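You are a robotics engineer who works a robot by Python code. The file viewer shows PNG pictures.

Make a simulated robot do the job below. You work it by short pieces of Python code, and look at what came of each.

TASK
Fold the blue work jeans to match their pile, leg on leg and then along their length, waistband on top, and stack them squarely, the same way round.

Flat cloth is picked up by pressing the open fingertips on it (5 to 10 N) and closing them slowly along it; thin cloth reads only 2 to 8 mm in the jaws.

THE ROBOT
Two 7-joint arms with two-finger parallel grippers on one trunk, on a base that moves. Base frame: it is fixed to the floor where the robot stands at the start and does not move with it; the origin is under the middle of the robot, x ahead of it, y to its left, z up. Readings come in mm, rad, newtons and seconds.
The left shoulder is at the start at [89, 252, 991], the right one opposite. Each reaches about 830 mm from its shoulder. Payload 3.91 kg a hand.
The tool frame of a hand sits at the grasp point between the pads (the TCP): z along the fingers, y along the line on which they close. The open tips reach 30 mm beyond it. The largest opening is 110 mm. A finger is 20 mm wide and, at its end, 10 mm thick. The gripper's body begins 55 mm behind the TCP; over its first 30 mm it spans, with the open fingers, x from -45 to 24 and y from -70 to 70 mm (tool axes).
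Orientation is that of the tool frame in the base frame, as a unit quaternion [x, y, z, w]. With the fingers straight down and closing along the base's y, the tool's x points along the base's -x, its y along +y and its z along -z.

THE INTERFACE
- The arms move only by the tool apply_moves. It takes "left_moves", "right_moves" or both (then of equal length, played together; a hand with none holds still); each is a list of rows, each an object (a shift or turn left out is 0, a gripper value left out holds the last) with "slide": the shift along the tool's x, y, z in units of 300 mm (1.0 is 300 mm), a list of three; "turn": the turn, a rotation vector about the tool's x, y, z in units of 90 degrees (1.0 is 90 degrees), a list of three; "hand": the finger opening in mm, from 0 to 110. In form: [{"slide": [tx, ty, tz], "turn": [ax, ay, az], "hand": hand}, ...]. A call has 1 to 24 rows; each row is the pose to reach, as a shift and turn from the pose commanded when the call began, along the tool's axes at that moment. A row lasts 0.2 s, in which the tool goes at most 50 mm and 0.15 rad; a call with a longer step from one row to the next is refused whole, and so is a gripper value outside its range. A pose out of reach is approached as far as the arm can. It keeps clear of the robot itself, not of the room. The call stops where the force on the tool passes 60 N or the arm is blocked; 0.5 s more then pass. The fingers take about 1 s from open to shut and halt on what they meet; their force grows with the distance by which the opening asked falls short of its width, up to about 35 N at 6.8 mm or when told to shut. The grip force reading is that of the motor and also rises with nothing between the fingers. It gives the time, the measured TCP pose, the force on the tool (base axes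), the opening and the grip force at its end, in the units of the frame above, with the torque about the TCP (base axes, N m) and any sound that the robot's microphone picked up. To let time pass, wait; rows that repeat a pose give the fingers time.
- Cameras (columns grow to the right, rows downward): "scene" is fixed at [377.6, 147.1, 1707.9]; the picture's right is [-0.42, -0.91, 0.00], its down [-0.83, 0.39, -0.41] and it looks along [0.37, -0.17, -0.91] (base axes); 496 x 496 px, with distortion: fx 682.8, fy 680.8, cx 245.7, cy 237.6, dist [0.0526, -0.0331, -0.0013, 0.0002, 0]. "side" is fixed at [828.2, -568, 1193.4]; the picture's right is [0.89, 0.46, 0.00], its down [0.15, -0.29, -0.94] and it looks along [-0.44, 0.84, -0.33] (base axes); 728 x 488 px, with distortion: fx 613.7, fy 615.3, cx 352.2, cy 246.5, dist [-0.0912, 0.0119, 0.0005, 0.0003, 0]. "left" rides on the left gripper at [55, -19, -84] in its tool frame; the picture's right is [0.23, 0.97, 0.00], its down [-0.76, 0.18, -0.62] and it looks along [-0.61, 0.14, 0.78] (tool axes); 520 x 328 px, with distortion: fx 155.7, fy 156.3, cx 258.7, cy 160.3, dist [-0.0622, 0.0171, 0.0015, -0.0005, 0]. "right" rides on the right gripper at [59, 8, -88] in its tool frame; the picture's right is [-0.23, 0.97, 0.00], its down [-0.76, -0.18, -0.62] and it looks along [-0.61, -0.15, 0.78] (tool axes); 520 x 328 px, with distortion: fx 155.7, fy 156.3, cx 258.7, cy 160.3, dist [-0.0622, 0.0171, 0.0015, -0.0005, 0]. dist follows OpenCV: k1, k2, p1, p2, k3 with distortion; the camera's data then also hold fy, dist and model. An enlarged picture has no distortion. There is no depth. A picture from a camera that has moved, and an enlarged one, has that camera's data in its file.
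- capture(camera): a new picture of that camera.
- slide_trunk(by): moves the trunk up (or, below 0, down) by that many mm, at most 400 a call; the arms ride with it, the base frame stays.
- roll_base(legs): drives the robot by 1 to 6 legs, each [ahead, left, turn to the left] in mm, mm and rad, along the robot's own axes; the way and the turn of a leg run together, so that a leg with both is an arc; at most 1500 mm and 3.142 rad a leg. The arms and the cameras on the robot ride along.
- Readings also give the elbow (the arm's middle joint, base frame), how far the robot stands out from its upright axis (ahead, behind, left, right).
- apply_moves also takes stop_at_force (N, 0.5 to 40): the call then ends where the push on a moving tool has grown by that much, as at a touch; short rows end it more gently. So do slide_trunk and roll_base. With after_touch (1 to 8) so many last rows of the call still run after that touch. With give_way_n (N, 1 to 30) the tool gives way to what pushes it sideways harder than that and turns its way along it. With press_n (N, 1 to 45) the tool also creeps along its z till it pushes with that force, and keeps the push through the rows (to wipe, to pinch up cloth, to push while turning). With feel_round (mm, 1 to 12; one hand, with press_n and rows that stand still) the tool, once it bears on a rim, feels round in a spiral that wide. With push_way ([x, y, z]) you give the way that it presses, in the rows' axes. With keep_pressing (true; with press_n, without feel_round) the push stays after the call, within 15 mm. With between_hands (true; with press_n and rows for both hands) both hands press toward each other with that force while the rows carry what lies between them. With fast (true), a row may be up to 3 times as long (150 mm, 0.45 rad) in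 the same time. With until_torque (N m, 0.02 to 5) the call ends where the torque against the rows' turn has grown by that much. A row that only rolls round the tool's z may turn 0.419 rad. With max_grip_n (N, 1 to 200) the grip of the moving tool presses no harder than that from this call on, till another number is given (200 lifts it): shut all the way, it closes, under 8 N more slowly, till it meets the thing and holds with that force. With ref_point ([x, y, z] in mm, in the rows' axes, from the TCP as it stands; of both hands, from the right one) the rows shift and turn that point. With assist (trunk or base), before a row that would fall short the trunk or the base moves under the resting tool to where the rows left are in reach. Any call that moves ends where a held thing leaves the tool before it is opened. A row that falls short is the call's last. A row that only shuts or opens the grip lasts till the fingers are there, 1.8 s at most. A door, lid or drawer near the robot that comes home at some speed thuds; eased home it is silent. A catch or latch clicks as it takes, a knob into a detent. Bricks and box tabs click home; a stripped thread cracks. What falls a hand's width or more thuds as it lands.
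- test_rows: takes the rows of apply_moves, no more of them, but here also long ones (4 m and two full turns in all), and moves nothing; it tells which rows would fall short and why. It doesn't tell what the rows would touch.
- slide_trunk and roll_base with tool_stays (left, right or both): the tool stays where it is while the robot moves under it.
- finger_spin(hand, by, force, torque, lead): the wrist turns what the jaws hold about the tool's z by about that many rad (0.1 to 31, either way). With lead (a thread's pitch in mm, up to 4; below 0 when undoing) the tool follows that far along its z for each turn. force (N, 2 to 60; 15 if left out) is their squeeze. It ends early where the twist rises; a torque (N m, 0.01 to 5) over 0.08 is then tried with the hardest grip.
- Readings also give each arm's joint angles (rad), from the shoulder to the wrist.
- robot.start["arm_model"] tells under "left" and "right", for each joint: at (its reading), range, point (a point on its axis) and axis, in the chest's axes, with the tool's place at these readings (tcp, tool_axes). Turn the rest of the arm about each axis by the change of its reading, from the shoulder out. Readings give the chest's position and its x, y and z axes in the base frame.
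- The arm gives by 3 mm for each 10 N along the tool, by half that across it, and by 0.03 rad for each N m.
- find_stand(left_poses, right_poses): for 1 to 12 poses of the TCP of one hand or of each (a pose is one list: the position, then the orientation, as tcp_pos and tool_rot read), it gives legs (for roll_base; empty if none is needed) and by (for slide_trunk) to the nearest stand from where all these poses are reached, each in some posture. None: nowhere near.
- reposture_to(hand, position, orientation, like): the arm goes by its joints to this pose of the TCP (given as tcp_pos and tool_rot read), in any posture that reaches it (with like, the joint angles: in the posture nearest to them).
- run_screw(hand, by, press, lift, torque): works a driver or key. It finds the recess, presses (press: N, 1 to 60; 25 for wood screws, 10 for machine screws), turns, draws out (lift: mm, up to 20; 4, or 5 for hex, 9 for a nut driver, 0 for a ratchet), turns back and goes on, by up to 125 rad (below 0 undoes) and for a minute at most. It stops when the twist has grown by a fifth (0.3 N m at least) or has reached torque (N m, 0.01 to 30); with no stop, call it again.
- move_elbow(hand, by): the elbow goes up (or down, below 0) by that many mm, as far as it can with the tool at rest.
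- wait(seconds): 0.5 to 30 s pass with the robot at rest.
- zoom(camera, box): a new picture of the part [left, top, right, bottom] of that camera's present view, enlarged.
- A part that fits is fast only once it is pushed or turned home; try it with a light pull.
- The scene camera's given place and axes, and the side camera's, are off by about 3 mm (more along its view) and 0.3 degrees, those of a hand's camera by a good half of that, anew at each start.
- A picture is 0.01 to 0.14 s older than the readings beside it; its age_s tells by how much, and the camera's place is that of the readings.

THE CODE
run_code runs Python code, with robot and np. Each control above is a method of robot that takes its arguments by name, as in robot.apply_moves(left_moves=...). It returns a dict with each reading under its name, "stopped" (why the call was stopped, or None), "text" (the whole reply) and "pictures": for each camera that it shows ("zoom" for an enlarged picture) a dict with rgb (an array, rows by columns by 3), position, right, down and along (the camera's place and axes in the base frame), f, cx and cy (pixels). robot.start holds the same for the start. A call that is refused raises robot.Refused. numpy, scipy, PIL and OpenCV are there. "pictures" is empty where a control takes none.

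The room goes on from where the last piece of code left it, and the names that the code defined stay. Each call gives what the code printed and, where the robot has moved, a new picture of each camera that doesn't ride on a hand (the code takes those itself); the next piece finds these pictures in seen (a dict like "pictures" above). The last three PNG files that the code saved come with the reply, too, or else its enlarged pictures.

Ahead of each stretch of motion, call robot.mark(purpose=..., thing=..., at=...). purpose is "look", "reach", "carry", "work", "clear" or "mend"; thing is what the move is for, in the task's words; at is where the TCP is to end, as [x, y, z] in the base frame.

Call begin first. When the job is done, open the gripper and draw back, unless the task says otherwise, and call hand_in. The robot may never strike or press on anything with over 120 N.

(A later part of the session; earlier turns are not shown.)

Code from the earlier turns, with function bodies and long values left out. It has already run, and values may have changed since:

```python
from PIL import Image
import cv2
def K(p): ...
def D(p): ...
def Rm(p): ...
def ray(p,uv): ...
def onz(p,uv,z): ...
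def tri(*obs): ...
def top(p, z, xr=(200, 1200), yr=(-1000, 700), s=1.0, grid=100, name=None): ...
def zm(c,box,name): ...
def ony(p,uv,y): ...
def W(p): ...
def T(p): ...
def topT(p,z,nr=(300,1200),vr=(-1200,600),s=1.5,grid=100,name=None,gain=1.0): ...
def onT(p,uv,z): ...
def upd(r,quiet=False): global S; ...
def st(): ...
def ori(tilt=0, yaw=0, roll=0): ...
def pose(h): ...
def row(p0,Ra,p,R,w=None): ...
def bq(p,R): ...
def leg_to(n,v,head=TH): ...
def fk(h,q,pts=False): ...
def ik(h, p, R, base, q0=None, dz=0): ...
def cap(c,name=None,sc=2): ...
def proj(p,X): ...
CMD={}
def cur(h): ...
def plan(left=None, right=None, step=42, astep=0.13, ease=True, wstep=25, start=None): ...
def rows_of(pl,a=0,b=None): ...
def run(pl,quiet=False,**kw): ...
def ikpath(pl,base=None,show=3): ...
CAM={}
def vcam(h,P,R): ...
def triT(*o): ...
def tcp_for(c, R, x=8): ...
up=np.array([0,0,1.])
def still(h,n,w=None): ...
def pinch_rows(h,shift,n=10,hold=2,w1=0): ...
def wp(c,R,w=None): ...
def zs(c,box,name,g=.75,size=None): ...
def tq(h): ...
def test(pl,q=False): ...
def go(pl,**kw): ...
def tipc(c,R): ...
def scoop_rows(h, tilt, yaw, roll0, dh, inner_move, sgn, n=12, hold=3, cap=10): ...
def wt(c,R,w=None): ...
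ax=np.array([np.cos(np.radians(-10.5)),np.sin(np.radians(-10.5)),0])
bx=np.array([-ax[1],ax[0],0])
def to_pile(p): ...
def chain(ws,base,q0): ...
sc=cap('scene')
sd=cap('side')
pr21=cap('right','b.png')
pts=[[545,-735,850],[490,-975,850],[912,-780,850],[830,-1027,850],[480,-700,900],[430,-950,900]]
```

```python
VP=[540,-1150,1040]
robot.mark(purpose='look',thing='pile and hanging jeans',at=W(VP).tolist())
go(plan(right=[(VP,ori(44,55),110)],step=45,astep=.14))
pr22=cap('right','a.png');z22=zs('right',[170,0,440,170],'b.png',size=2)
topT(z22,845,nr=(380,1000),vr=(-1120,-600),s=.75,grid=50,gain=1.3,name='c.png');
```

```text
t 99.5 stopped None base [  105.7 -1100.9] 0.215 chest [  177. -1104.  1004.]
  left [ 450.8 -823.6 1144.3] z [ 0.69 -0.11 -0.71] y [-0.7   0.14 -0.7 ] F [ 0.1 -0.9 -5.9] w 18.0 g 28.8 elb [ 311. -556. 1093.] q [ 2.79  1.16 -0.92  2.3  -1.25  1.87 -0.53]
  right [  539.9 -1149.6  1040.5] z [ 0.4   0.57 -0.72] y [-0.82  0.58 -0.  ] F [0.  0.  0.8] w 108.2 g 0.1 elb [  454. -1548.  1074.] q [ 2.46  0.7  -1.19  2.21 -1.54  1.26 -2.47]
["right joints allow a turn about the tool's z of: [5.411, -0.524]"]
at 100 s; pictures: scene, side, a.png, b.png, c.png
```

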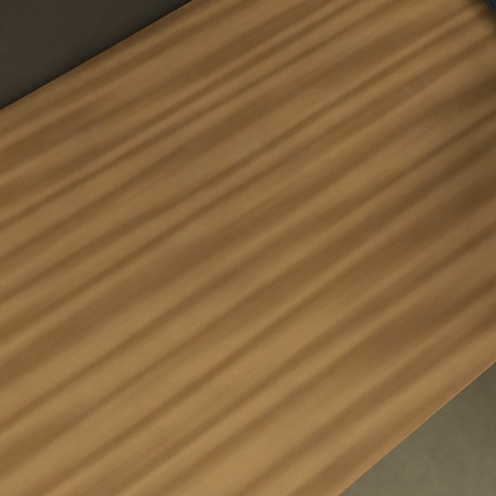

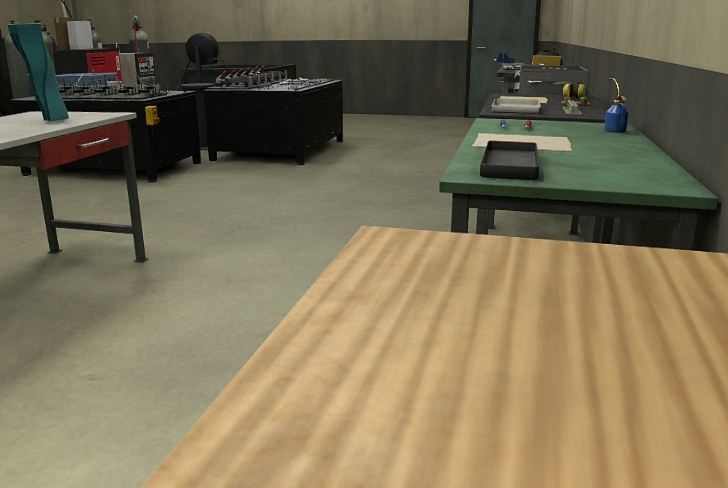

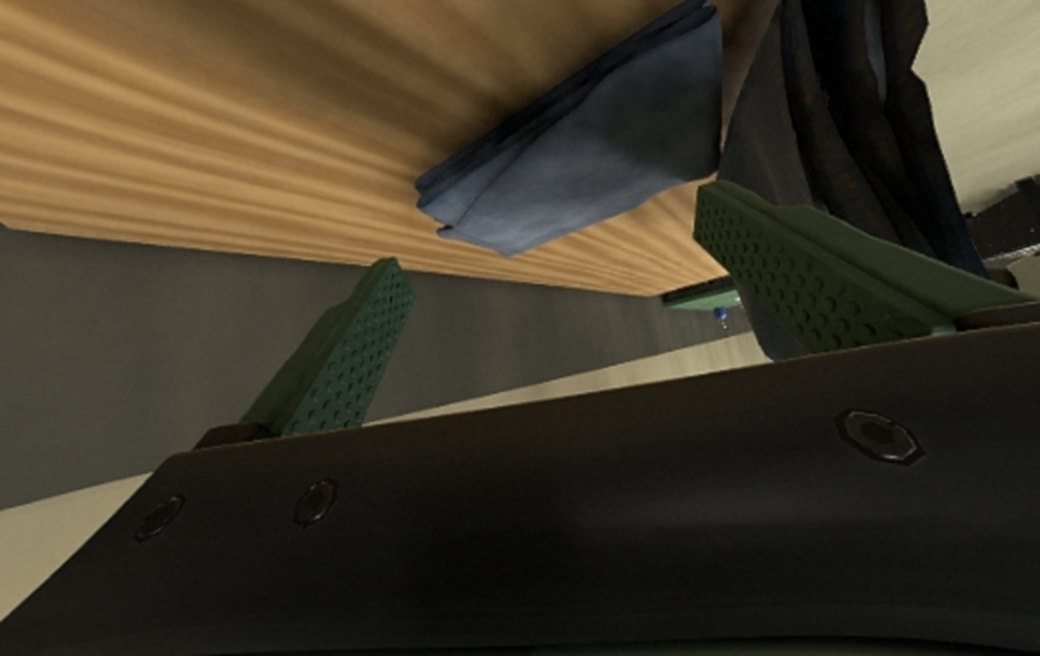

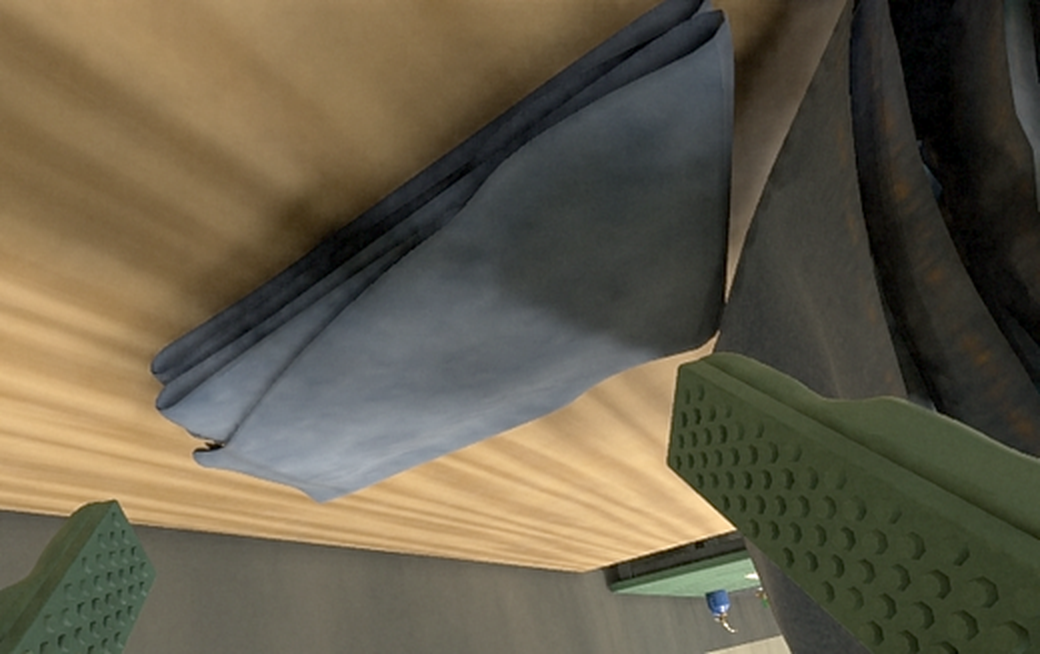

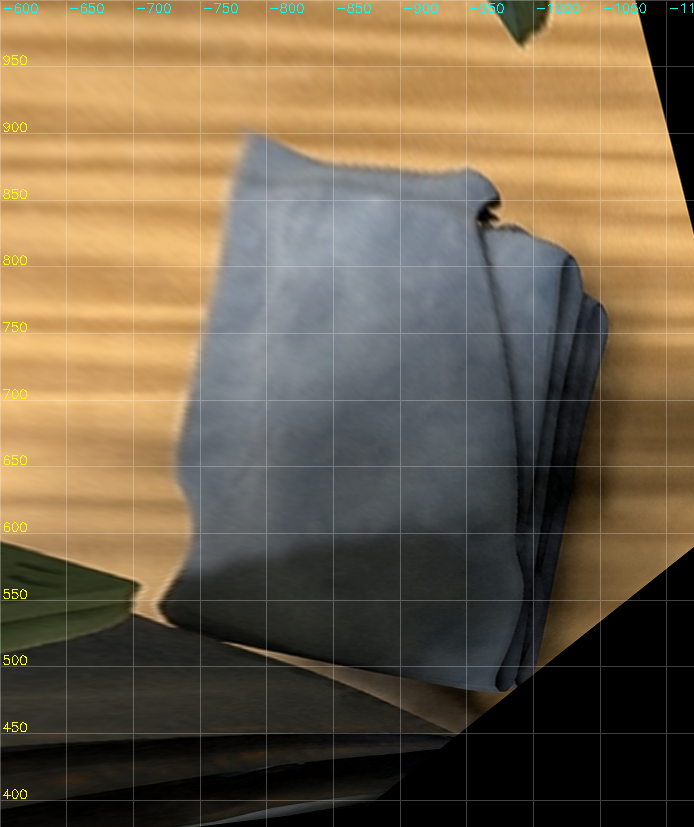

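```python
F0=np.array([510,-845,0.])
def lp(s,z,ro,yw=79.6,b=0,t=3,w=None): return wt(F0+ax*s+bx*b+up*z,ori(t,yw,ro),w)
robot.mark(purpose='carry',thing='folded jeans (onto the pile)',at=W(lp(288,868,3)[0]).tolist())
go(plan(left=[lp(-22,1108,-43,83,7),lp(45,1098,-35,85,4),lp(120,1052,-24,84,2),lp(195,985,-12,82,0)],step=26))
pr23=cap('right','a.png');z23=zs('right',[170,0,440,170],'b.png',size=2);pl23=cap('left','c.png')
```

```text
t 102.7 stopped None base [  105.7 -1100.9] 0.215 chest [  177. -1104.  1005.]
  left [ 695.1 -880.6 1014.3] z [ 0.22  0.03 -0.98] y [-0.97  0.15 -0.21] F [-2.1  0.1 -3.8] w 17.6 g 27.1 elb [ 462. -675. 1083.] q [ 2.5   0.65 -1.39  1.52 -1.53  1.82 -0.84]
  right [  539.6 -1149.9  1040.4] z [ 0.4   0.57 -0.72] y [-0.82  0.58 -0.  ] F [0.4 0.  0.5] w 108.2 g 0.1 elb [  454. -1549.  1074.] q [ 2.46  0.7  -1.2   2.21 -1.54  1.25 -2.46]
["left joints allow a turn about the tool's z of: [2.094, -3.84]"]
at 103 s; pictures: scene, side, a.png, b.png, c.png
```

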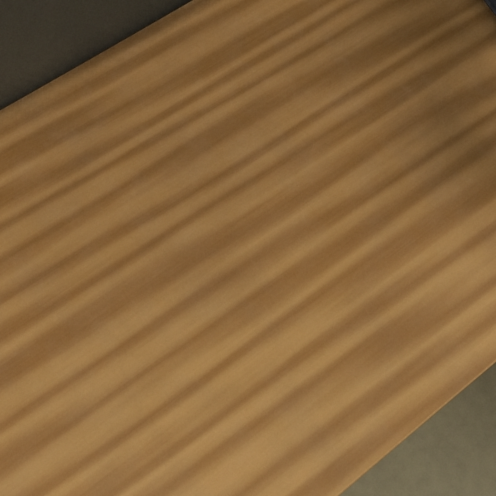

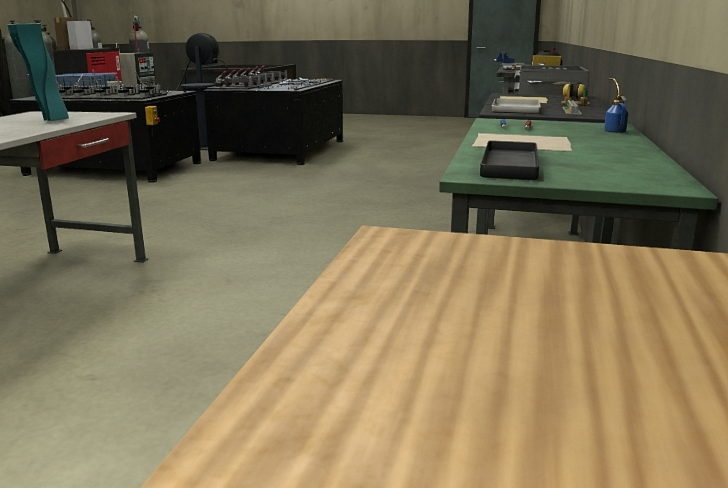

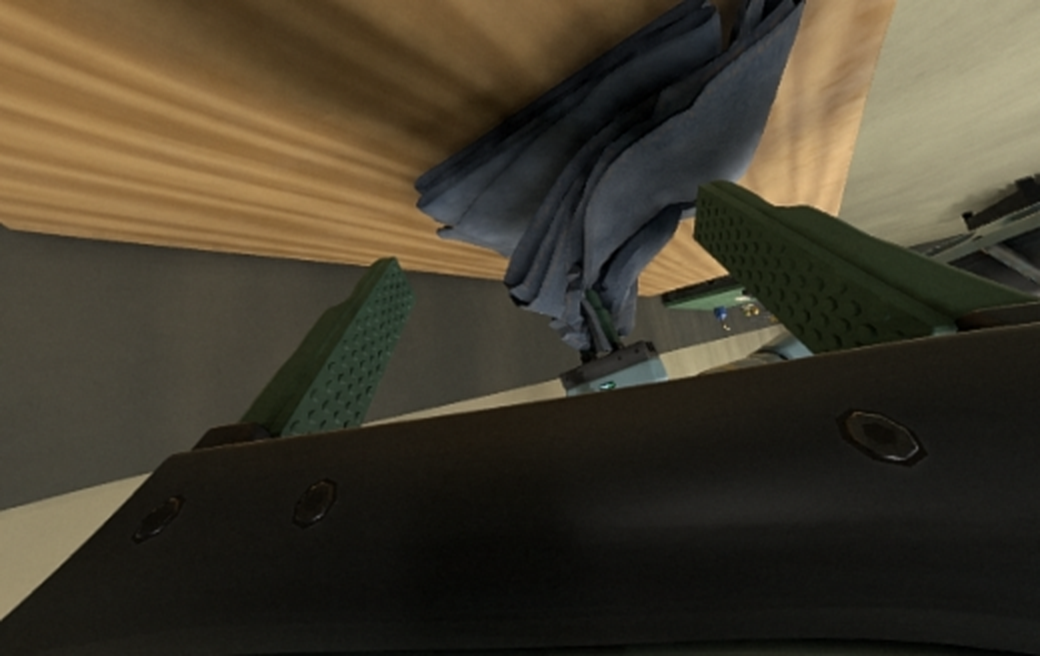

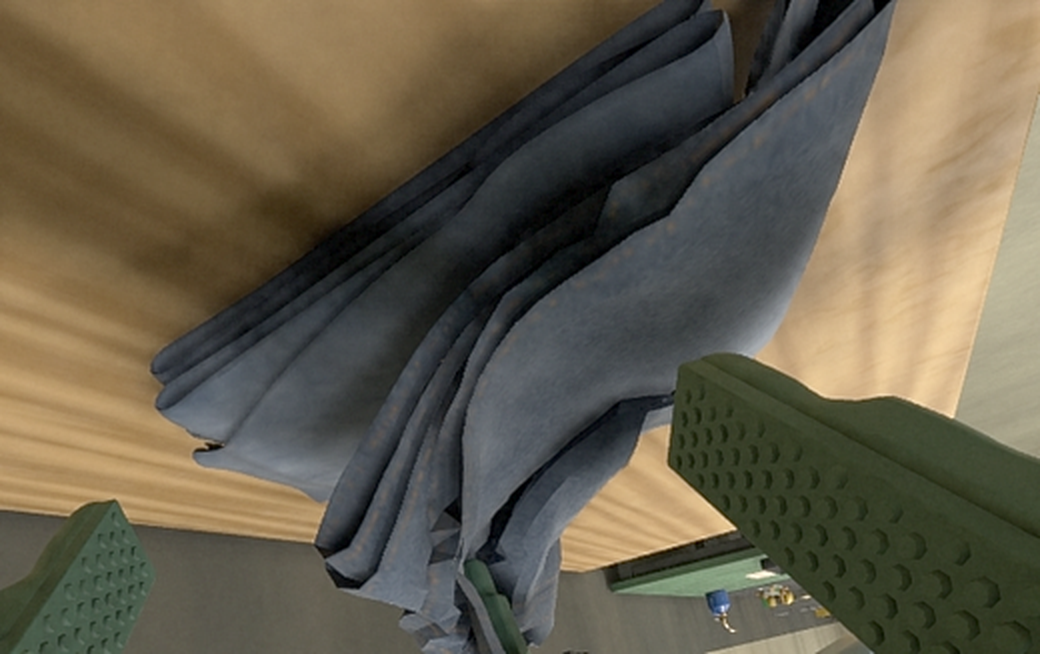

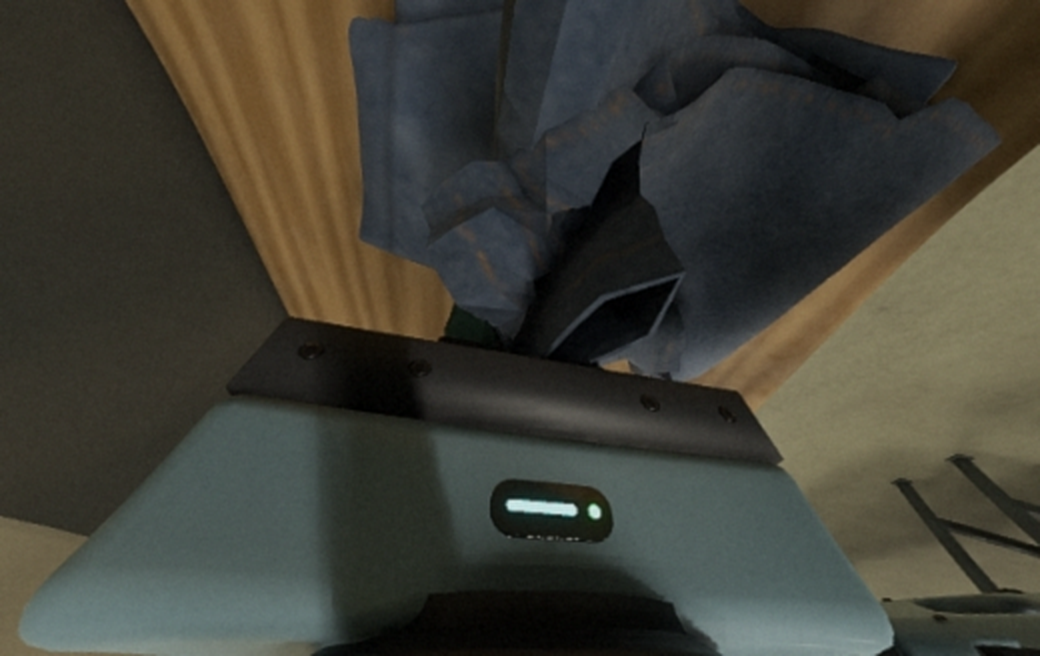

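```python
def sb(p): 
    d=np.array(p)-F0;return np.array([d@ax,d@bx,p[2]]).round(0)
print('pile corners',[sb(x) for x in([540,-720,845],[482,-978,845],[900,-785,845],[872,-960,845],[810,-1030,845])])
zq=zs('left',[320,0,520,125],'a.png',g=.6,size=2)
zr=zs('right',[310,0,440,100],'b.png',g=.65,size=2)
for z in(840,860,880):print(z,sb(onT(pl23,(955/2,62/2),z)),sb(onT(pl23,(1000/2,142/2),z)),sb(onT(pl23,(965/2,100/2),z)),'r',sb(onT(pr23,(805/2,0),z)),sb(onT(pr23,(742/2,180/2),z)))
print(sb(onT(pl23,(352/2,22/2),845)),sb(onT(pl23,(360/2,240/2),845)))
```

```text
pile corners [array([  7., 128., 845.]), array([  -3., -136.,  845.]), array([373., 130., 845.]), array([377., -47., 845.]), array([ 329., -127.,  845.])]
840 [  -6. -139.  840.] [ -66. -115.  840.] [ -28. -127.  840.] r [-60. -86. 840.] [-35. 204. 840.]
860 [   8. -135.  860.] [ -48. -113.  860.] [ -13. -124.  860.] r [ -51. -112.  860.] [-28. 152. 860.]
880 [  21. -131.  880.] [ -30. -111.  880.] [   2. -121.  880.] r [ -41. -138.  880.] [-21. 100. 880.]
[372. -64. 845.] [377. 123. 845.]
at 104 s; pictures: a.png, b.png
```

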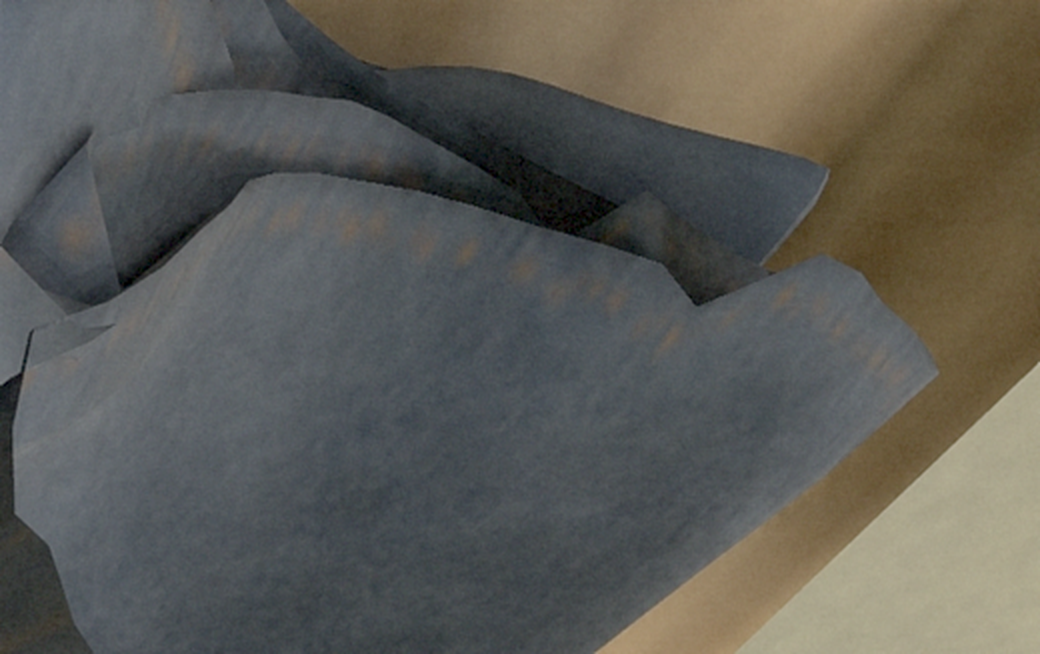

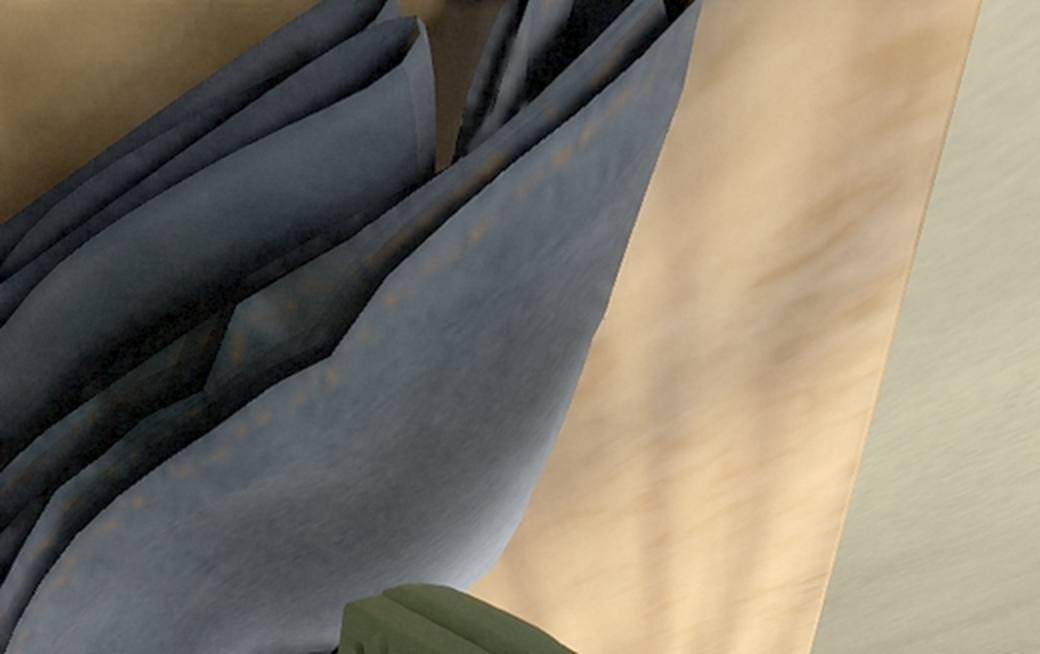

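```python
go(plan(left=[lp(224,986,-9,86,-52,t=0),lp(249,952,-5,88,-42,t=0),lp(270,908,0,85,-13),lp(281,880,3,81.5,-5)],step=20))
pr24=cap('right');z24=zs('right',[170,0,440,170],'a.png',size=2);pl24=cap('left','b.png');zr=zs('right',[310,0,440,100],'c.png',g=.65,size=2)
```

```text
t 106.2 stopped None base [  105.7 -1100.9] 0.215 chest [  177. -1104.  1005.]
  left [ 786.3 -904.3  912.1] z [-0.05  0.05 -1.  ] y [-0.99  0.14  0.05] F [ 0.3 -3.6  3.1] w 17.4 g 25.8 elb [ 517. -791. 1045.] q [ 2.35  0.27 -1.5   0.78 -1.57  1.82 -1.2 ]
  right [  539.6 -1150.9  1040.6] z [ 0.4   0.57 -0.72] y [-0.82  0.58  0.  ] F [0.  0.1 0.7] w 108.2 g 0.1 elb [  454. -1549.  1074.] q [ 2.46  0.7  -1.2   2.21 -1.54  1.26 -2.46]
["left joints allow a turn about the tool's z of: [1.745, -4.189]"]
at 107 s; pictures: scene, side, a.png, b.png, c.png
```

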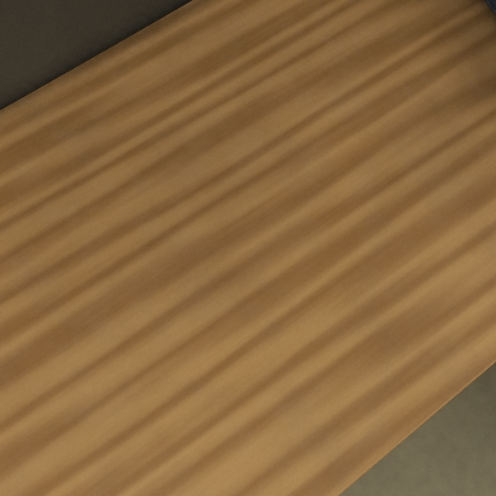

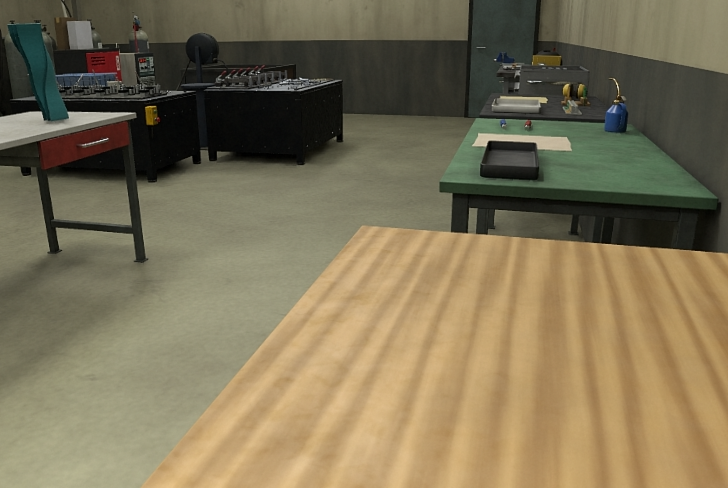

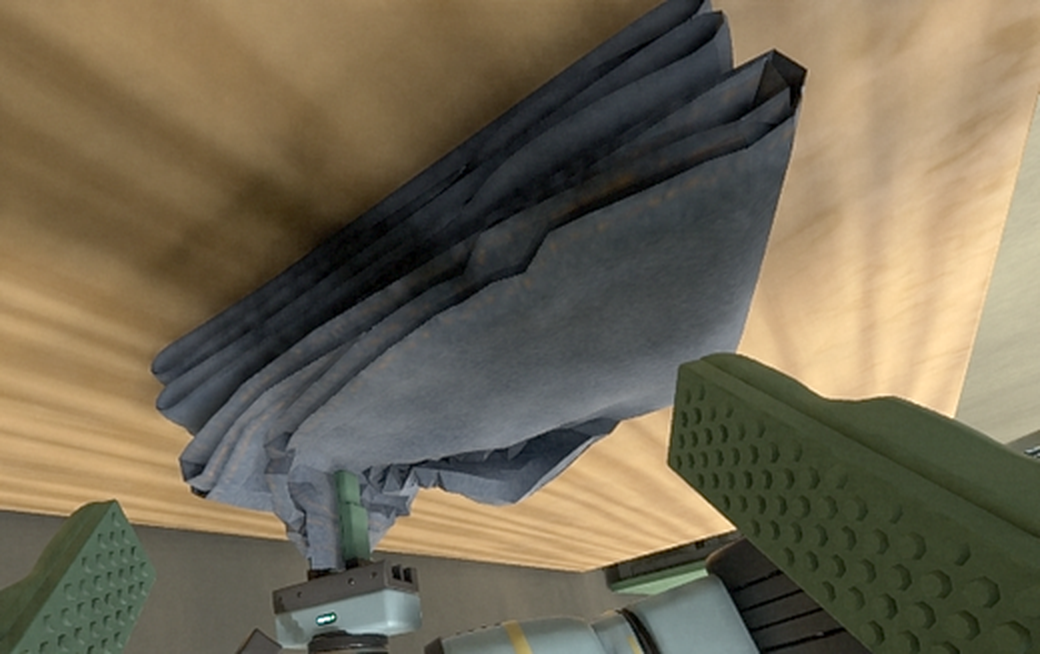

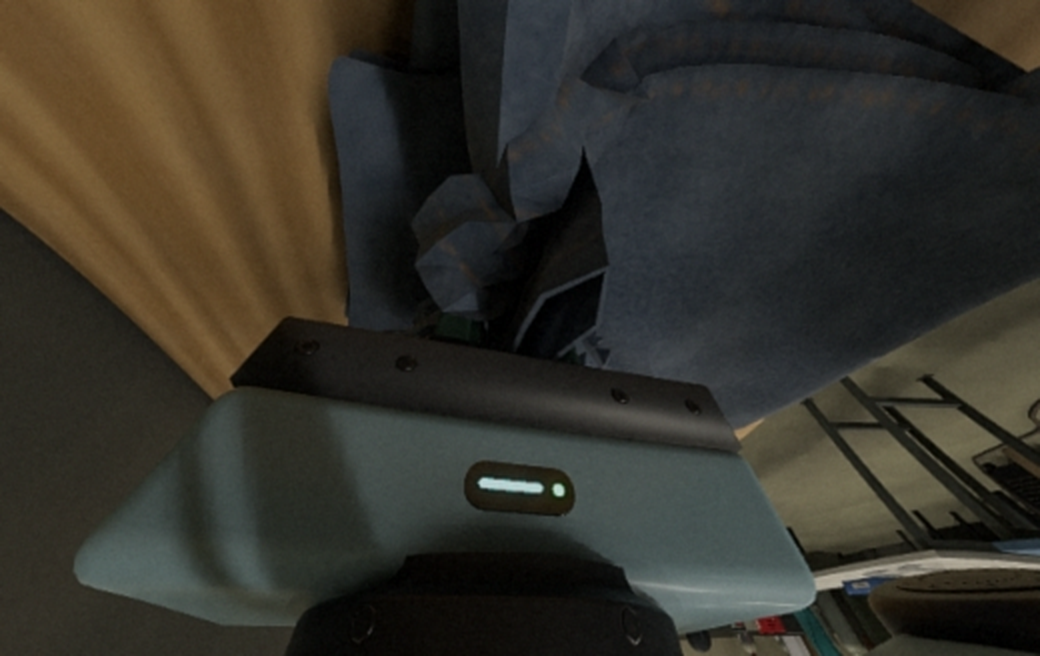

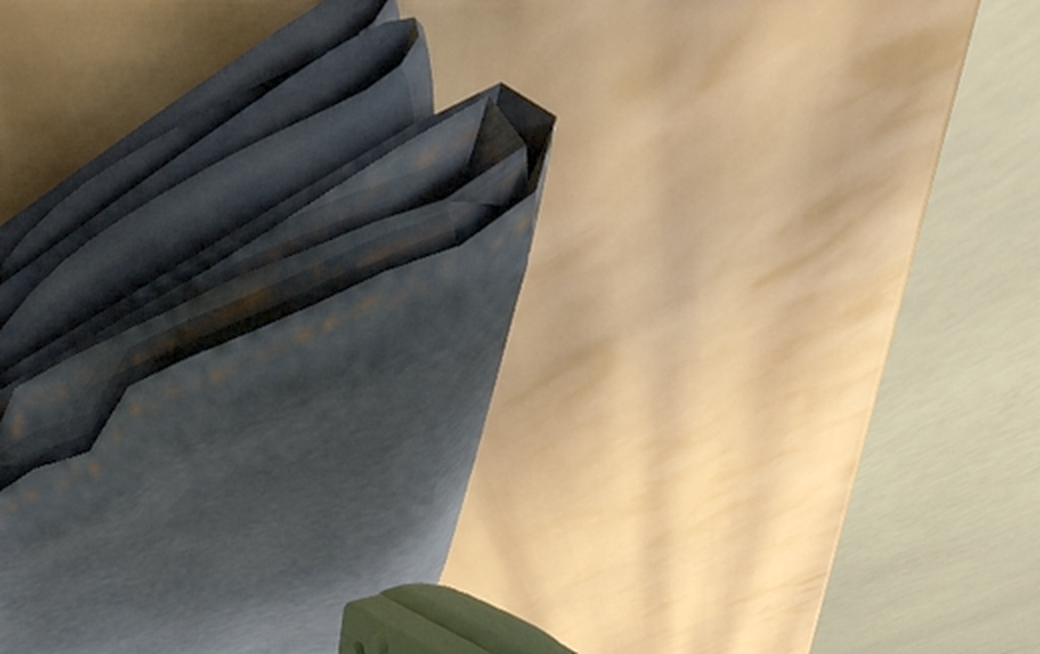

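```python
for z in(850,860,870,880):print(z,[sb(onT(zr,np.array(uv)/2,z))[:2].tolist() for uv in[(500,84),(556,119),(530,250),(490,400),(442,580),(90,450)]])
print('pile',sb(onT(zr,(416/2,20/2),845)))
for z in(865,885,905):print(z,[sb(onT(z24,np.array(uv)/2,z))[:2].tolist() for uv in[(180,462),(205,495),(515,502),(615,425),(670,405),(420,483)]])
print('left cam',[sb(onT(pl24,np.array(uv)/2,z))[:2].tolist() for uv,z in[((340,57),845),((350,325),845),((460,10),870),((1035,72),860)]])
tq('left')
zs('right',[210,90,360,165],'a.png',g=.65,size=2)
topT(z24,868,nr=(380,1000),vr=(-1120,-600),s=.75,grid=50,gain=1.3,name='b.png');
```

```text
850 [[-19.0, -111.0], [-31.0, -90.0], [-30.0, -47.0], [-24.0, 20.0], [-13.0, 155.0], [89.0, -65.0]]
860 [[-16.0, -123.0], [-28.0, -104.0], [-26.0, -63.0], [-21.0, 1.0], [-10.0, 130.0], [87.0, -80.0]]
870 [[-13.0, -136.0], [-24.0, -117.0], [-23.0, -78.0], [-18.0, -18.0], [-8.0, 105.0], [85.0, -94.0]]
880 [[-10.0, -148.0], [-21.0, -130.0], [-19.0, -94.0], [-15.0, -36.0], [-5.0, 80.0], [83.0, -109.0]]
pile [  -4. -136.  845.]
865 [[351.0, -89.0], [390.0, -29.0], [212.0, 304.0], [81.0, 173.0], [38.0, 175.0], [256.0, 133.0]]
885 [[320.0, -118.0], [355.0, -64.0], [195.0, 235.0], [77.0, 118.0], [39.0, 119.0], [234.0, 81.0]]
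905 [[289.0, -147.0], [320.0, -99.0], [178.0, 166.0], [74.0, 62.0], [39.0, 63.0], [213.0, 30.0]]
left cam [[370.0, -69.0], [376.0, 97.0], [319.0, -96.0], [78.0, -143.0]]
left torque [-0.07 -0.01  0.03] F [ 0.3 -3.6  3.1] load at v offset -24.1 n offset 4.6
at 107 s; pictures: a.png, b.png
```

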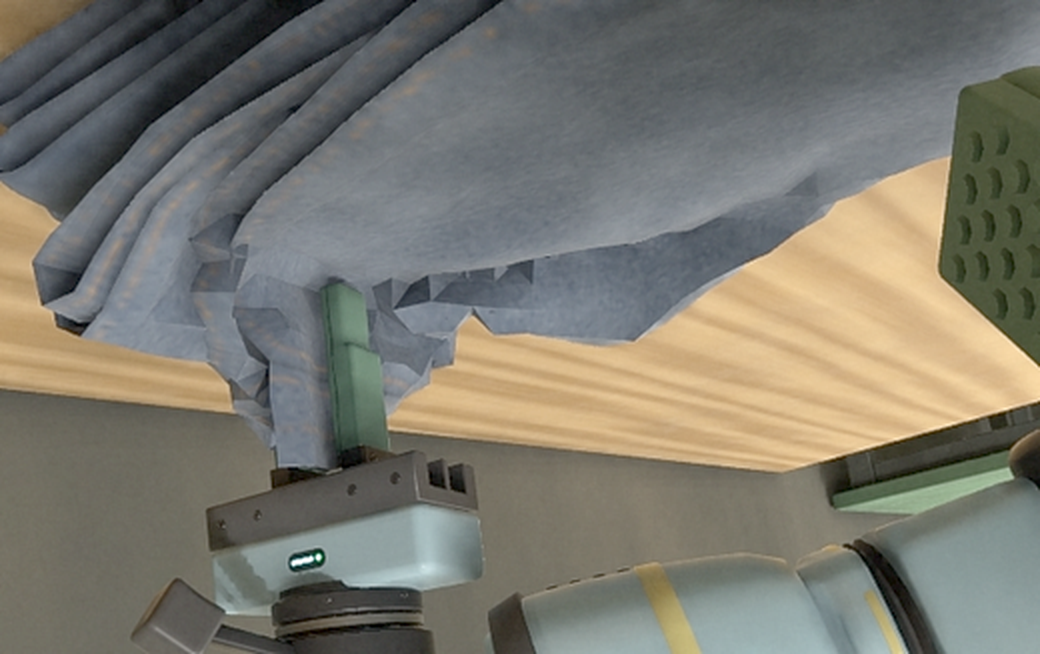

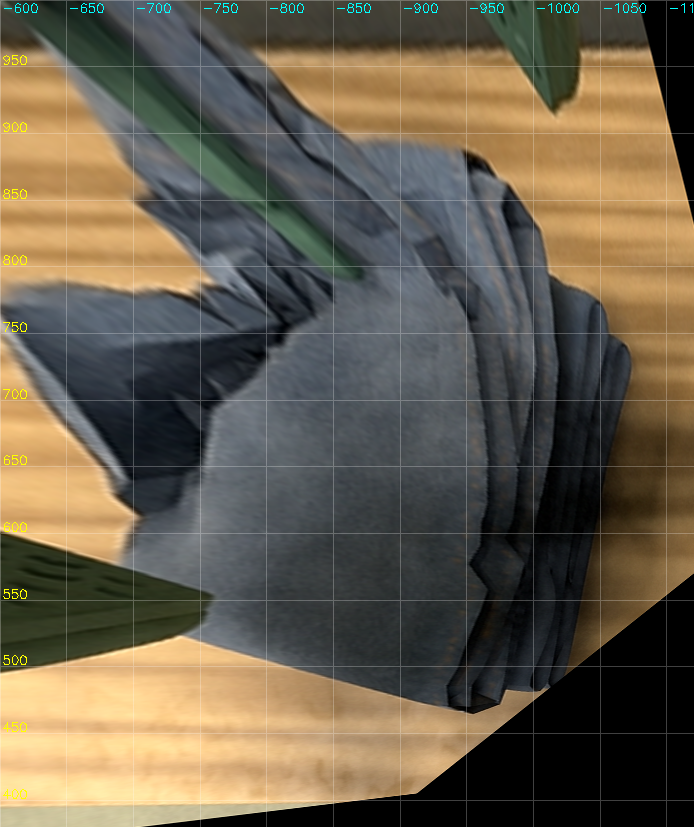

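```python
go(plan(left=[lp(290,887,1,80,-8),lp(300,884,0,79,-9)],step=8))
pr25=cap('right');z25=zs('right',[170,0,440,170],'a.png',size=2);zr=zs('right',[310,0,440,100],'c.png',g=.65,size=2)
for z in(860,870):print(z,[sb(onT(zr,np.array(uv)/2,z))[:2].tolist() for uv in[(500,84)]])
```

```text
t 107.9 stopped None base [  105.7 -1100.8] 0.215 chest [  176. -1104.  1005.]
  left [ 801.6 -909.2  915.3] z [-0.    0.05 -1.  ] y [-0.98  0.18  0.01] F [-4.4  0.5 -0.4] w 17.6 g 27.0 elb [ 519. -809. 1048.] q [ 2.36  0.22 -1.5   0.68 -1.6   1.78 -1.29]
  right [  539.4 -1149.9  1040.6] z [ 0.4   0.57 -0.72] y [-0.82  0.58 -0.  ] F [-0.1  0.   0.5] w 108.2 g 0.1 elb [  454. -1549.  1074.] q [ 2.46  0.7  -1.2   2.21 -1.54  1.26 -2.46]
["left joints allow a turn about the tool's z of: [1.571, -4.189]"]
860 [[-16.0, -123.0]]
870 [[-13.0, -135.0]]
at 108 s; pictures: scene, side, a.png, c.png
```

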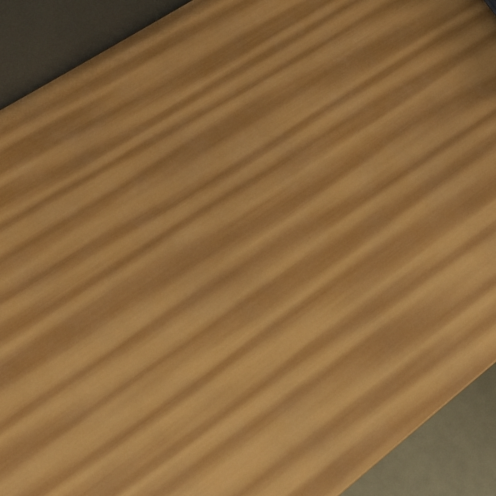

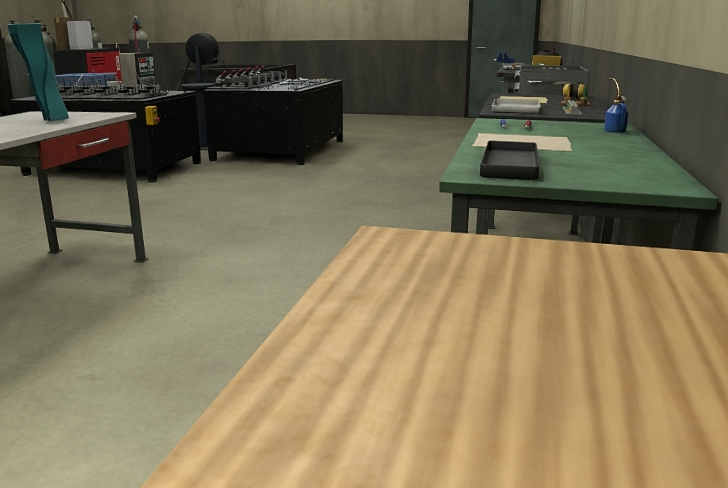

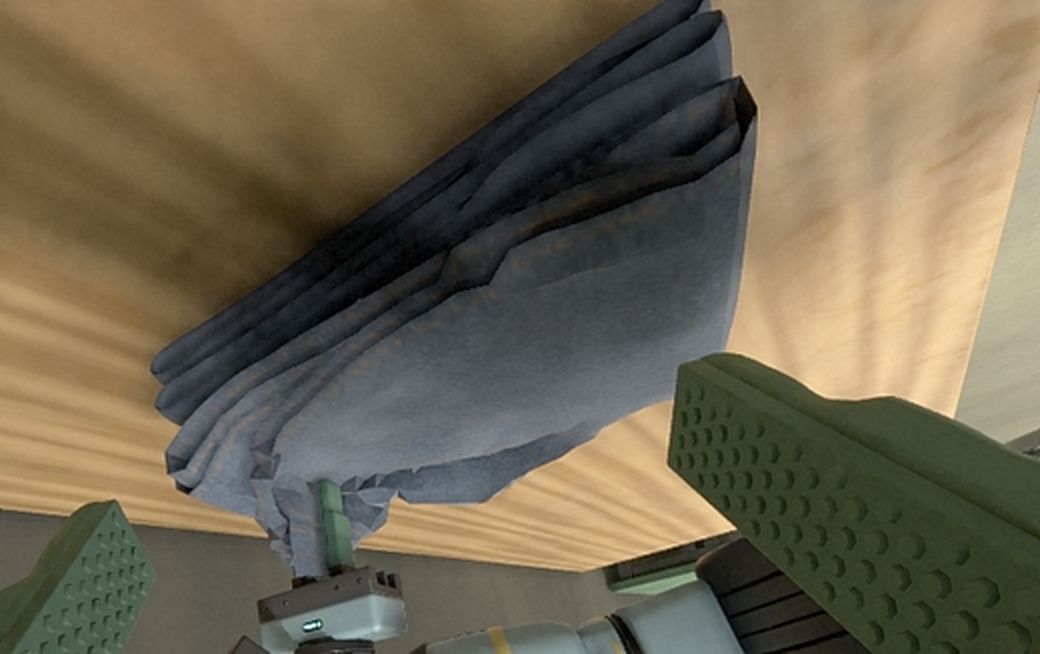

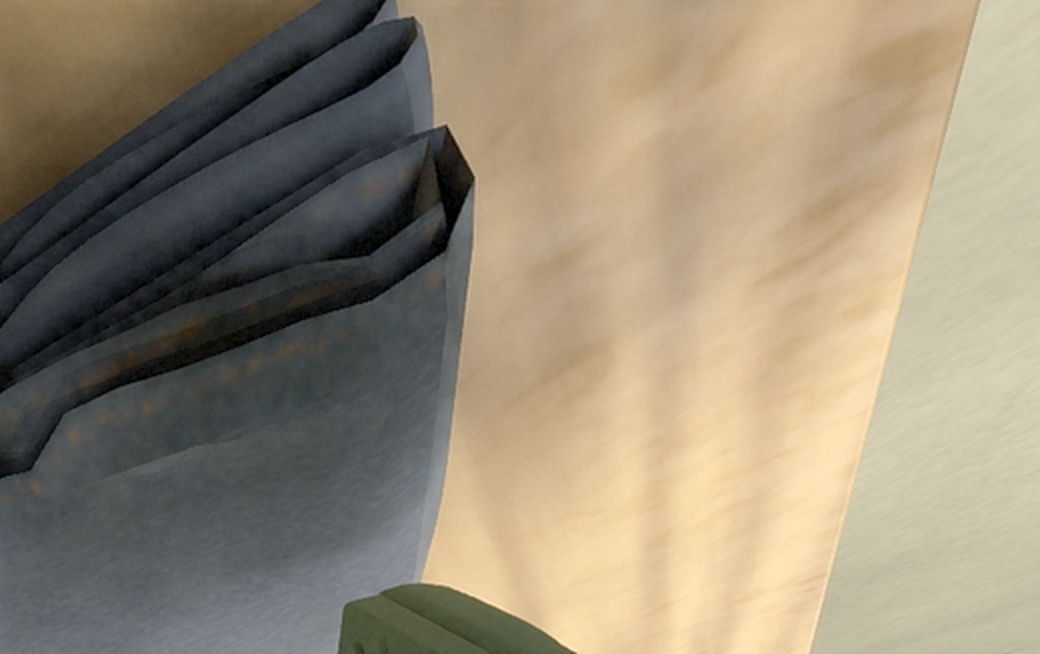

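```python
def inner_at(s,z,ro,w,yw=79.5,b=-9,t=2):
    R=ori(t,yw,ro);c=F0+ax*s+bx*b+up*z-R[:,1]*w/2
    return (tipc(c,R),R,w)
p,R=cur('left');print(sb(p+R@[0,8.8,30]))
L=[inner_at(291,883,-4,30),inner_at(292,882,-10,55),inner_at(293,881,-16,80),inner_at(294,881,-22,104)]
assert test({'left':L})
robot.mark(purpose='clear',thing='folded jeans',at=W(L[-1][0]).tolist())
run({'left':L})
pr26=cap('right');z26=zs('right',[170,0,440,170],'a.png',size=2);pl26=cap('left','b.png');zs('right',[190,80,360,165],'c.png',g=.65,size=2);
```

```text
[291.  -9. 884.]
4 rows: every row is in reach
t 110.0 stopped None base [  105.7 -1100.9] 0.215 chest [  176. -1104.  1005.]
  left [ 833.5 -914.5  928.1] z [ 0.37 -0.04 -0.93] y [-0.91  0.18 -0.37] F [-0.5 -1.1  0.6] w 104.0 g 0.2 elb [ 506. -747. 1041.] q [ 2.34  0.41 -1.47  1.05 -1.73  1.44 -1.11]
  right [  539.6 -1150.1  1040.4] z [ 0.4   0.57 -0.72] y [-0.82  0.58  0.  ] F [0.3 0.1 0.3] w 108.2 g 0.1 elb [  454. -1549.  1074.] q [ 2.46  0.7  -1.2   2.21 -1.54  1.25 -2.46]
["left joints allow a turn about the tool's z of: [1.745, -4.189]"]
at 110 s; pictures: scene, side, a.png, b.png, c.png
```

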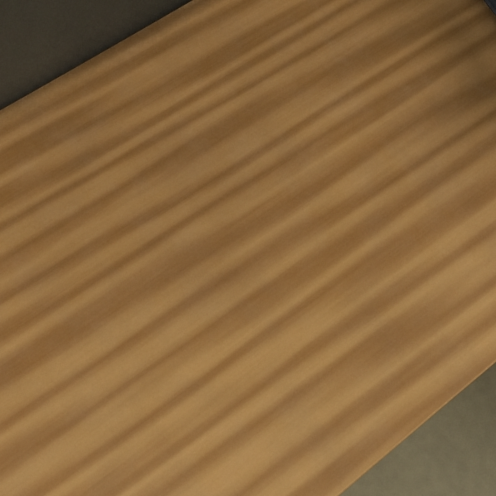

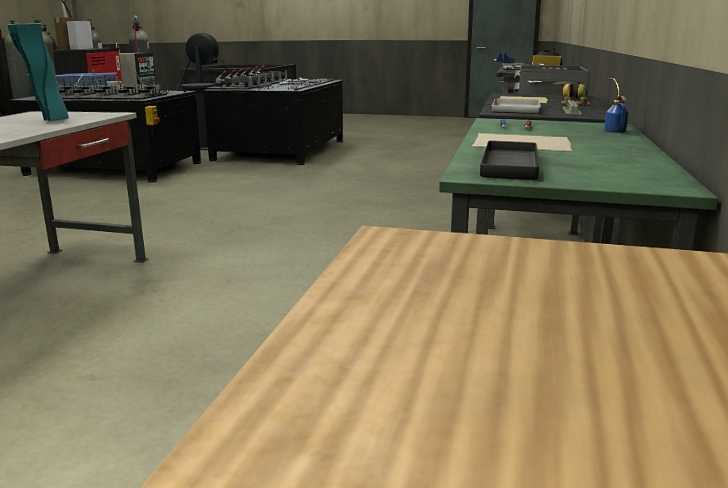

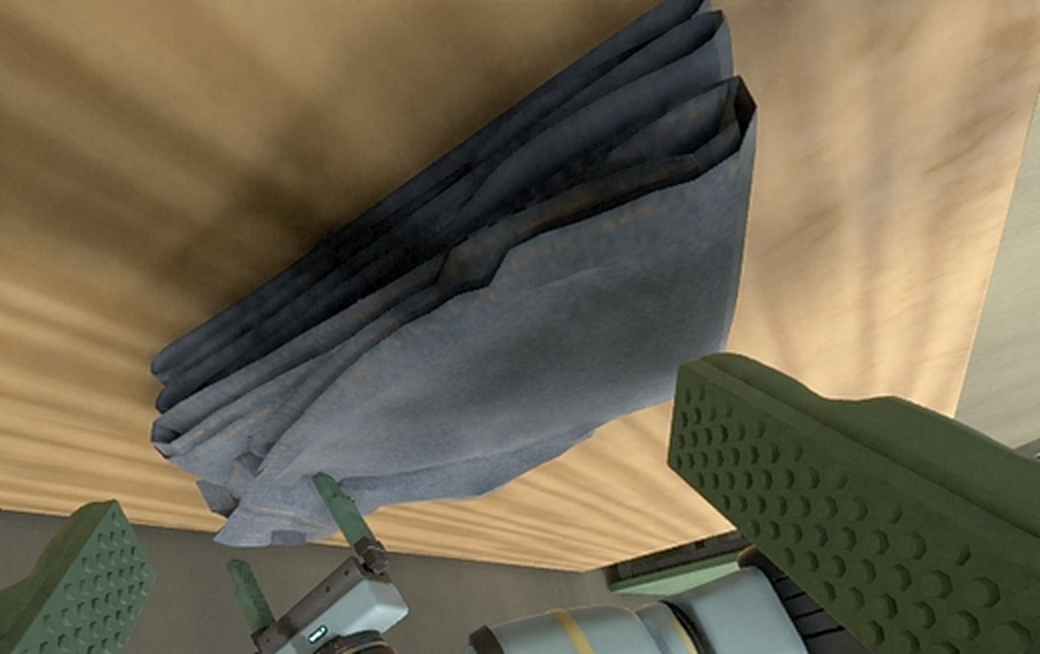

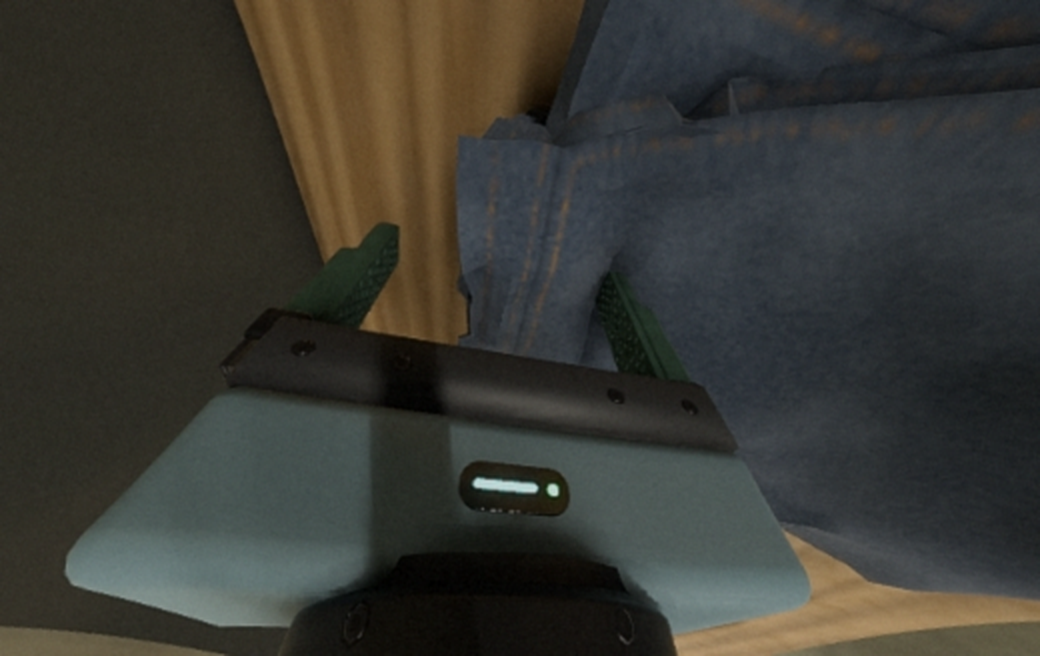

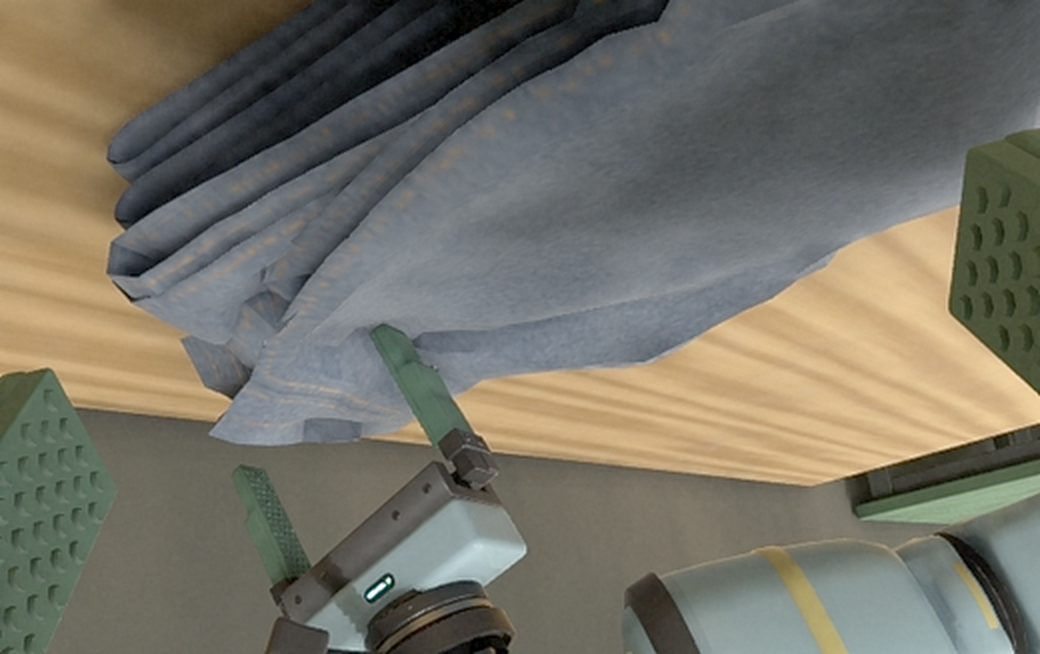

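```python
R3=ori(8,79.5,-14)
robot.mark(purpose='clear',thing='folded jeans',at=W([735,-935,1060]).tolist())
go(plan(left=[(cur('left')[0]+[-8,0,45],ori(3,79.5,-22),110),([735,-935,1060],R3,110)],step=36))
pr27=cap('right');z27=zs('right',[170,0,440,170],'a.png',size=2);pl27=cap('left','b.png')
z28=robot.zoom(camera='left',box=[140,0,440,200])['pictures']['zoom']
def topP(p,z,name,gain=1.5,sr=(-80,460),br=(-220,220),s=.66):
    q=dict(p);M=np.array([ax,bx,up]);q['position']=M@(T(p['position'])-F0)
    for k in('right','down','along'): q[k]=M@T(p[k])
    q['rgb']=np.clip((p['rgb']/255.)**.7*270,0,255).astype(np.uint8)
    im=top(q,z,sr,br,s,50)
    out=[(7,128),(-3,-136),(329,-127),(333,-60),(377,-55),(375,128),(110,135),(7,128)]
    pts=np.array([[(br[1]-b)/s,(sr[1]-a)/s] for a,b in out]).astype(np.int32);cv2.polylines(im,[pts],False,(255,60,60),1)
    if name: Image.fromarray(im).save(name)
    return im
topP(z28,872,'c.png');
```

```text
t 111.7 stopped None base [  105.7 -1100.9] 0.215 chest [  177. -1104.  1004.]
  left [ 735.3 -933.5 1059.3] z [ 0.26  0.09 -0.96] y [-0.95  0.21 -0.24] F [0.  0.  0.1] w 109.0 g 0.0 elb [ 484. -750. 1121.] q [ 2.61  0.4  -1.46  1.21 -1.57  1.84 -0.97]
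  right [  539.7 -1149.8  1040.4] z [ 0.4   0.57 -0.72] y [-0.82  0.58  0.  ] F [0.  0.1 0.5] w 108.2 g 0.1 elb [  454. -1549.  1074.] q [ 2.46  0.7  -1.19  2.21 -1.54  1.26 -2.47]
["left joints allow a turn about the tool's z of: [1.92, -3.84]"]
at 112 s; pictures: scene, side, a.png, b.png, c.png
```

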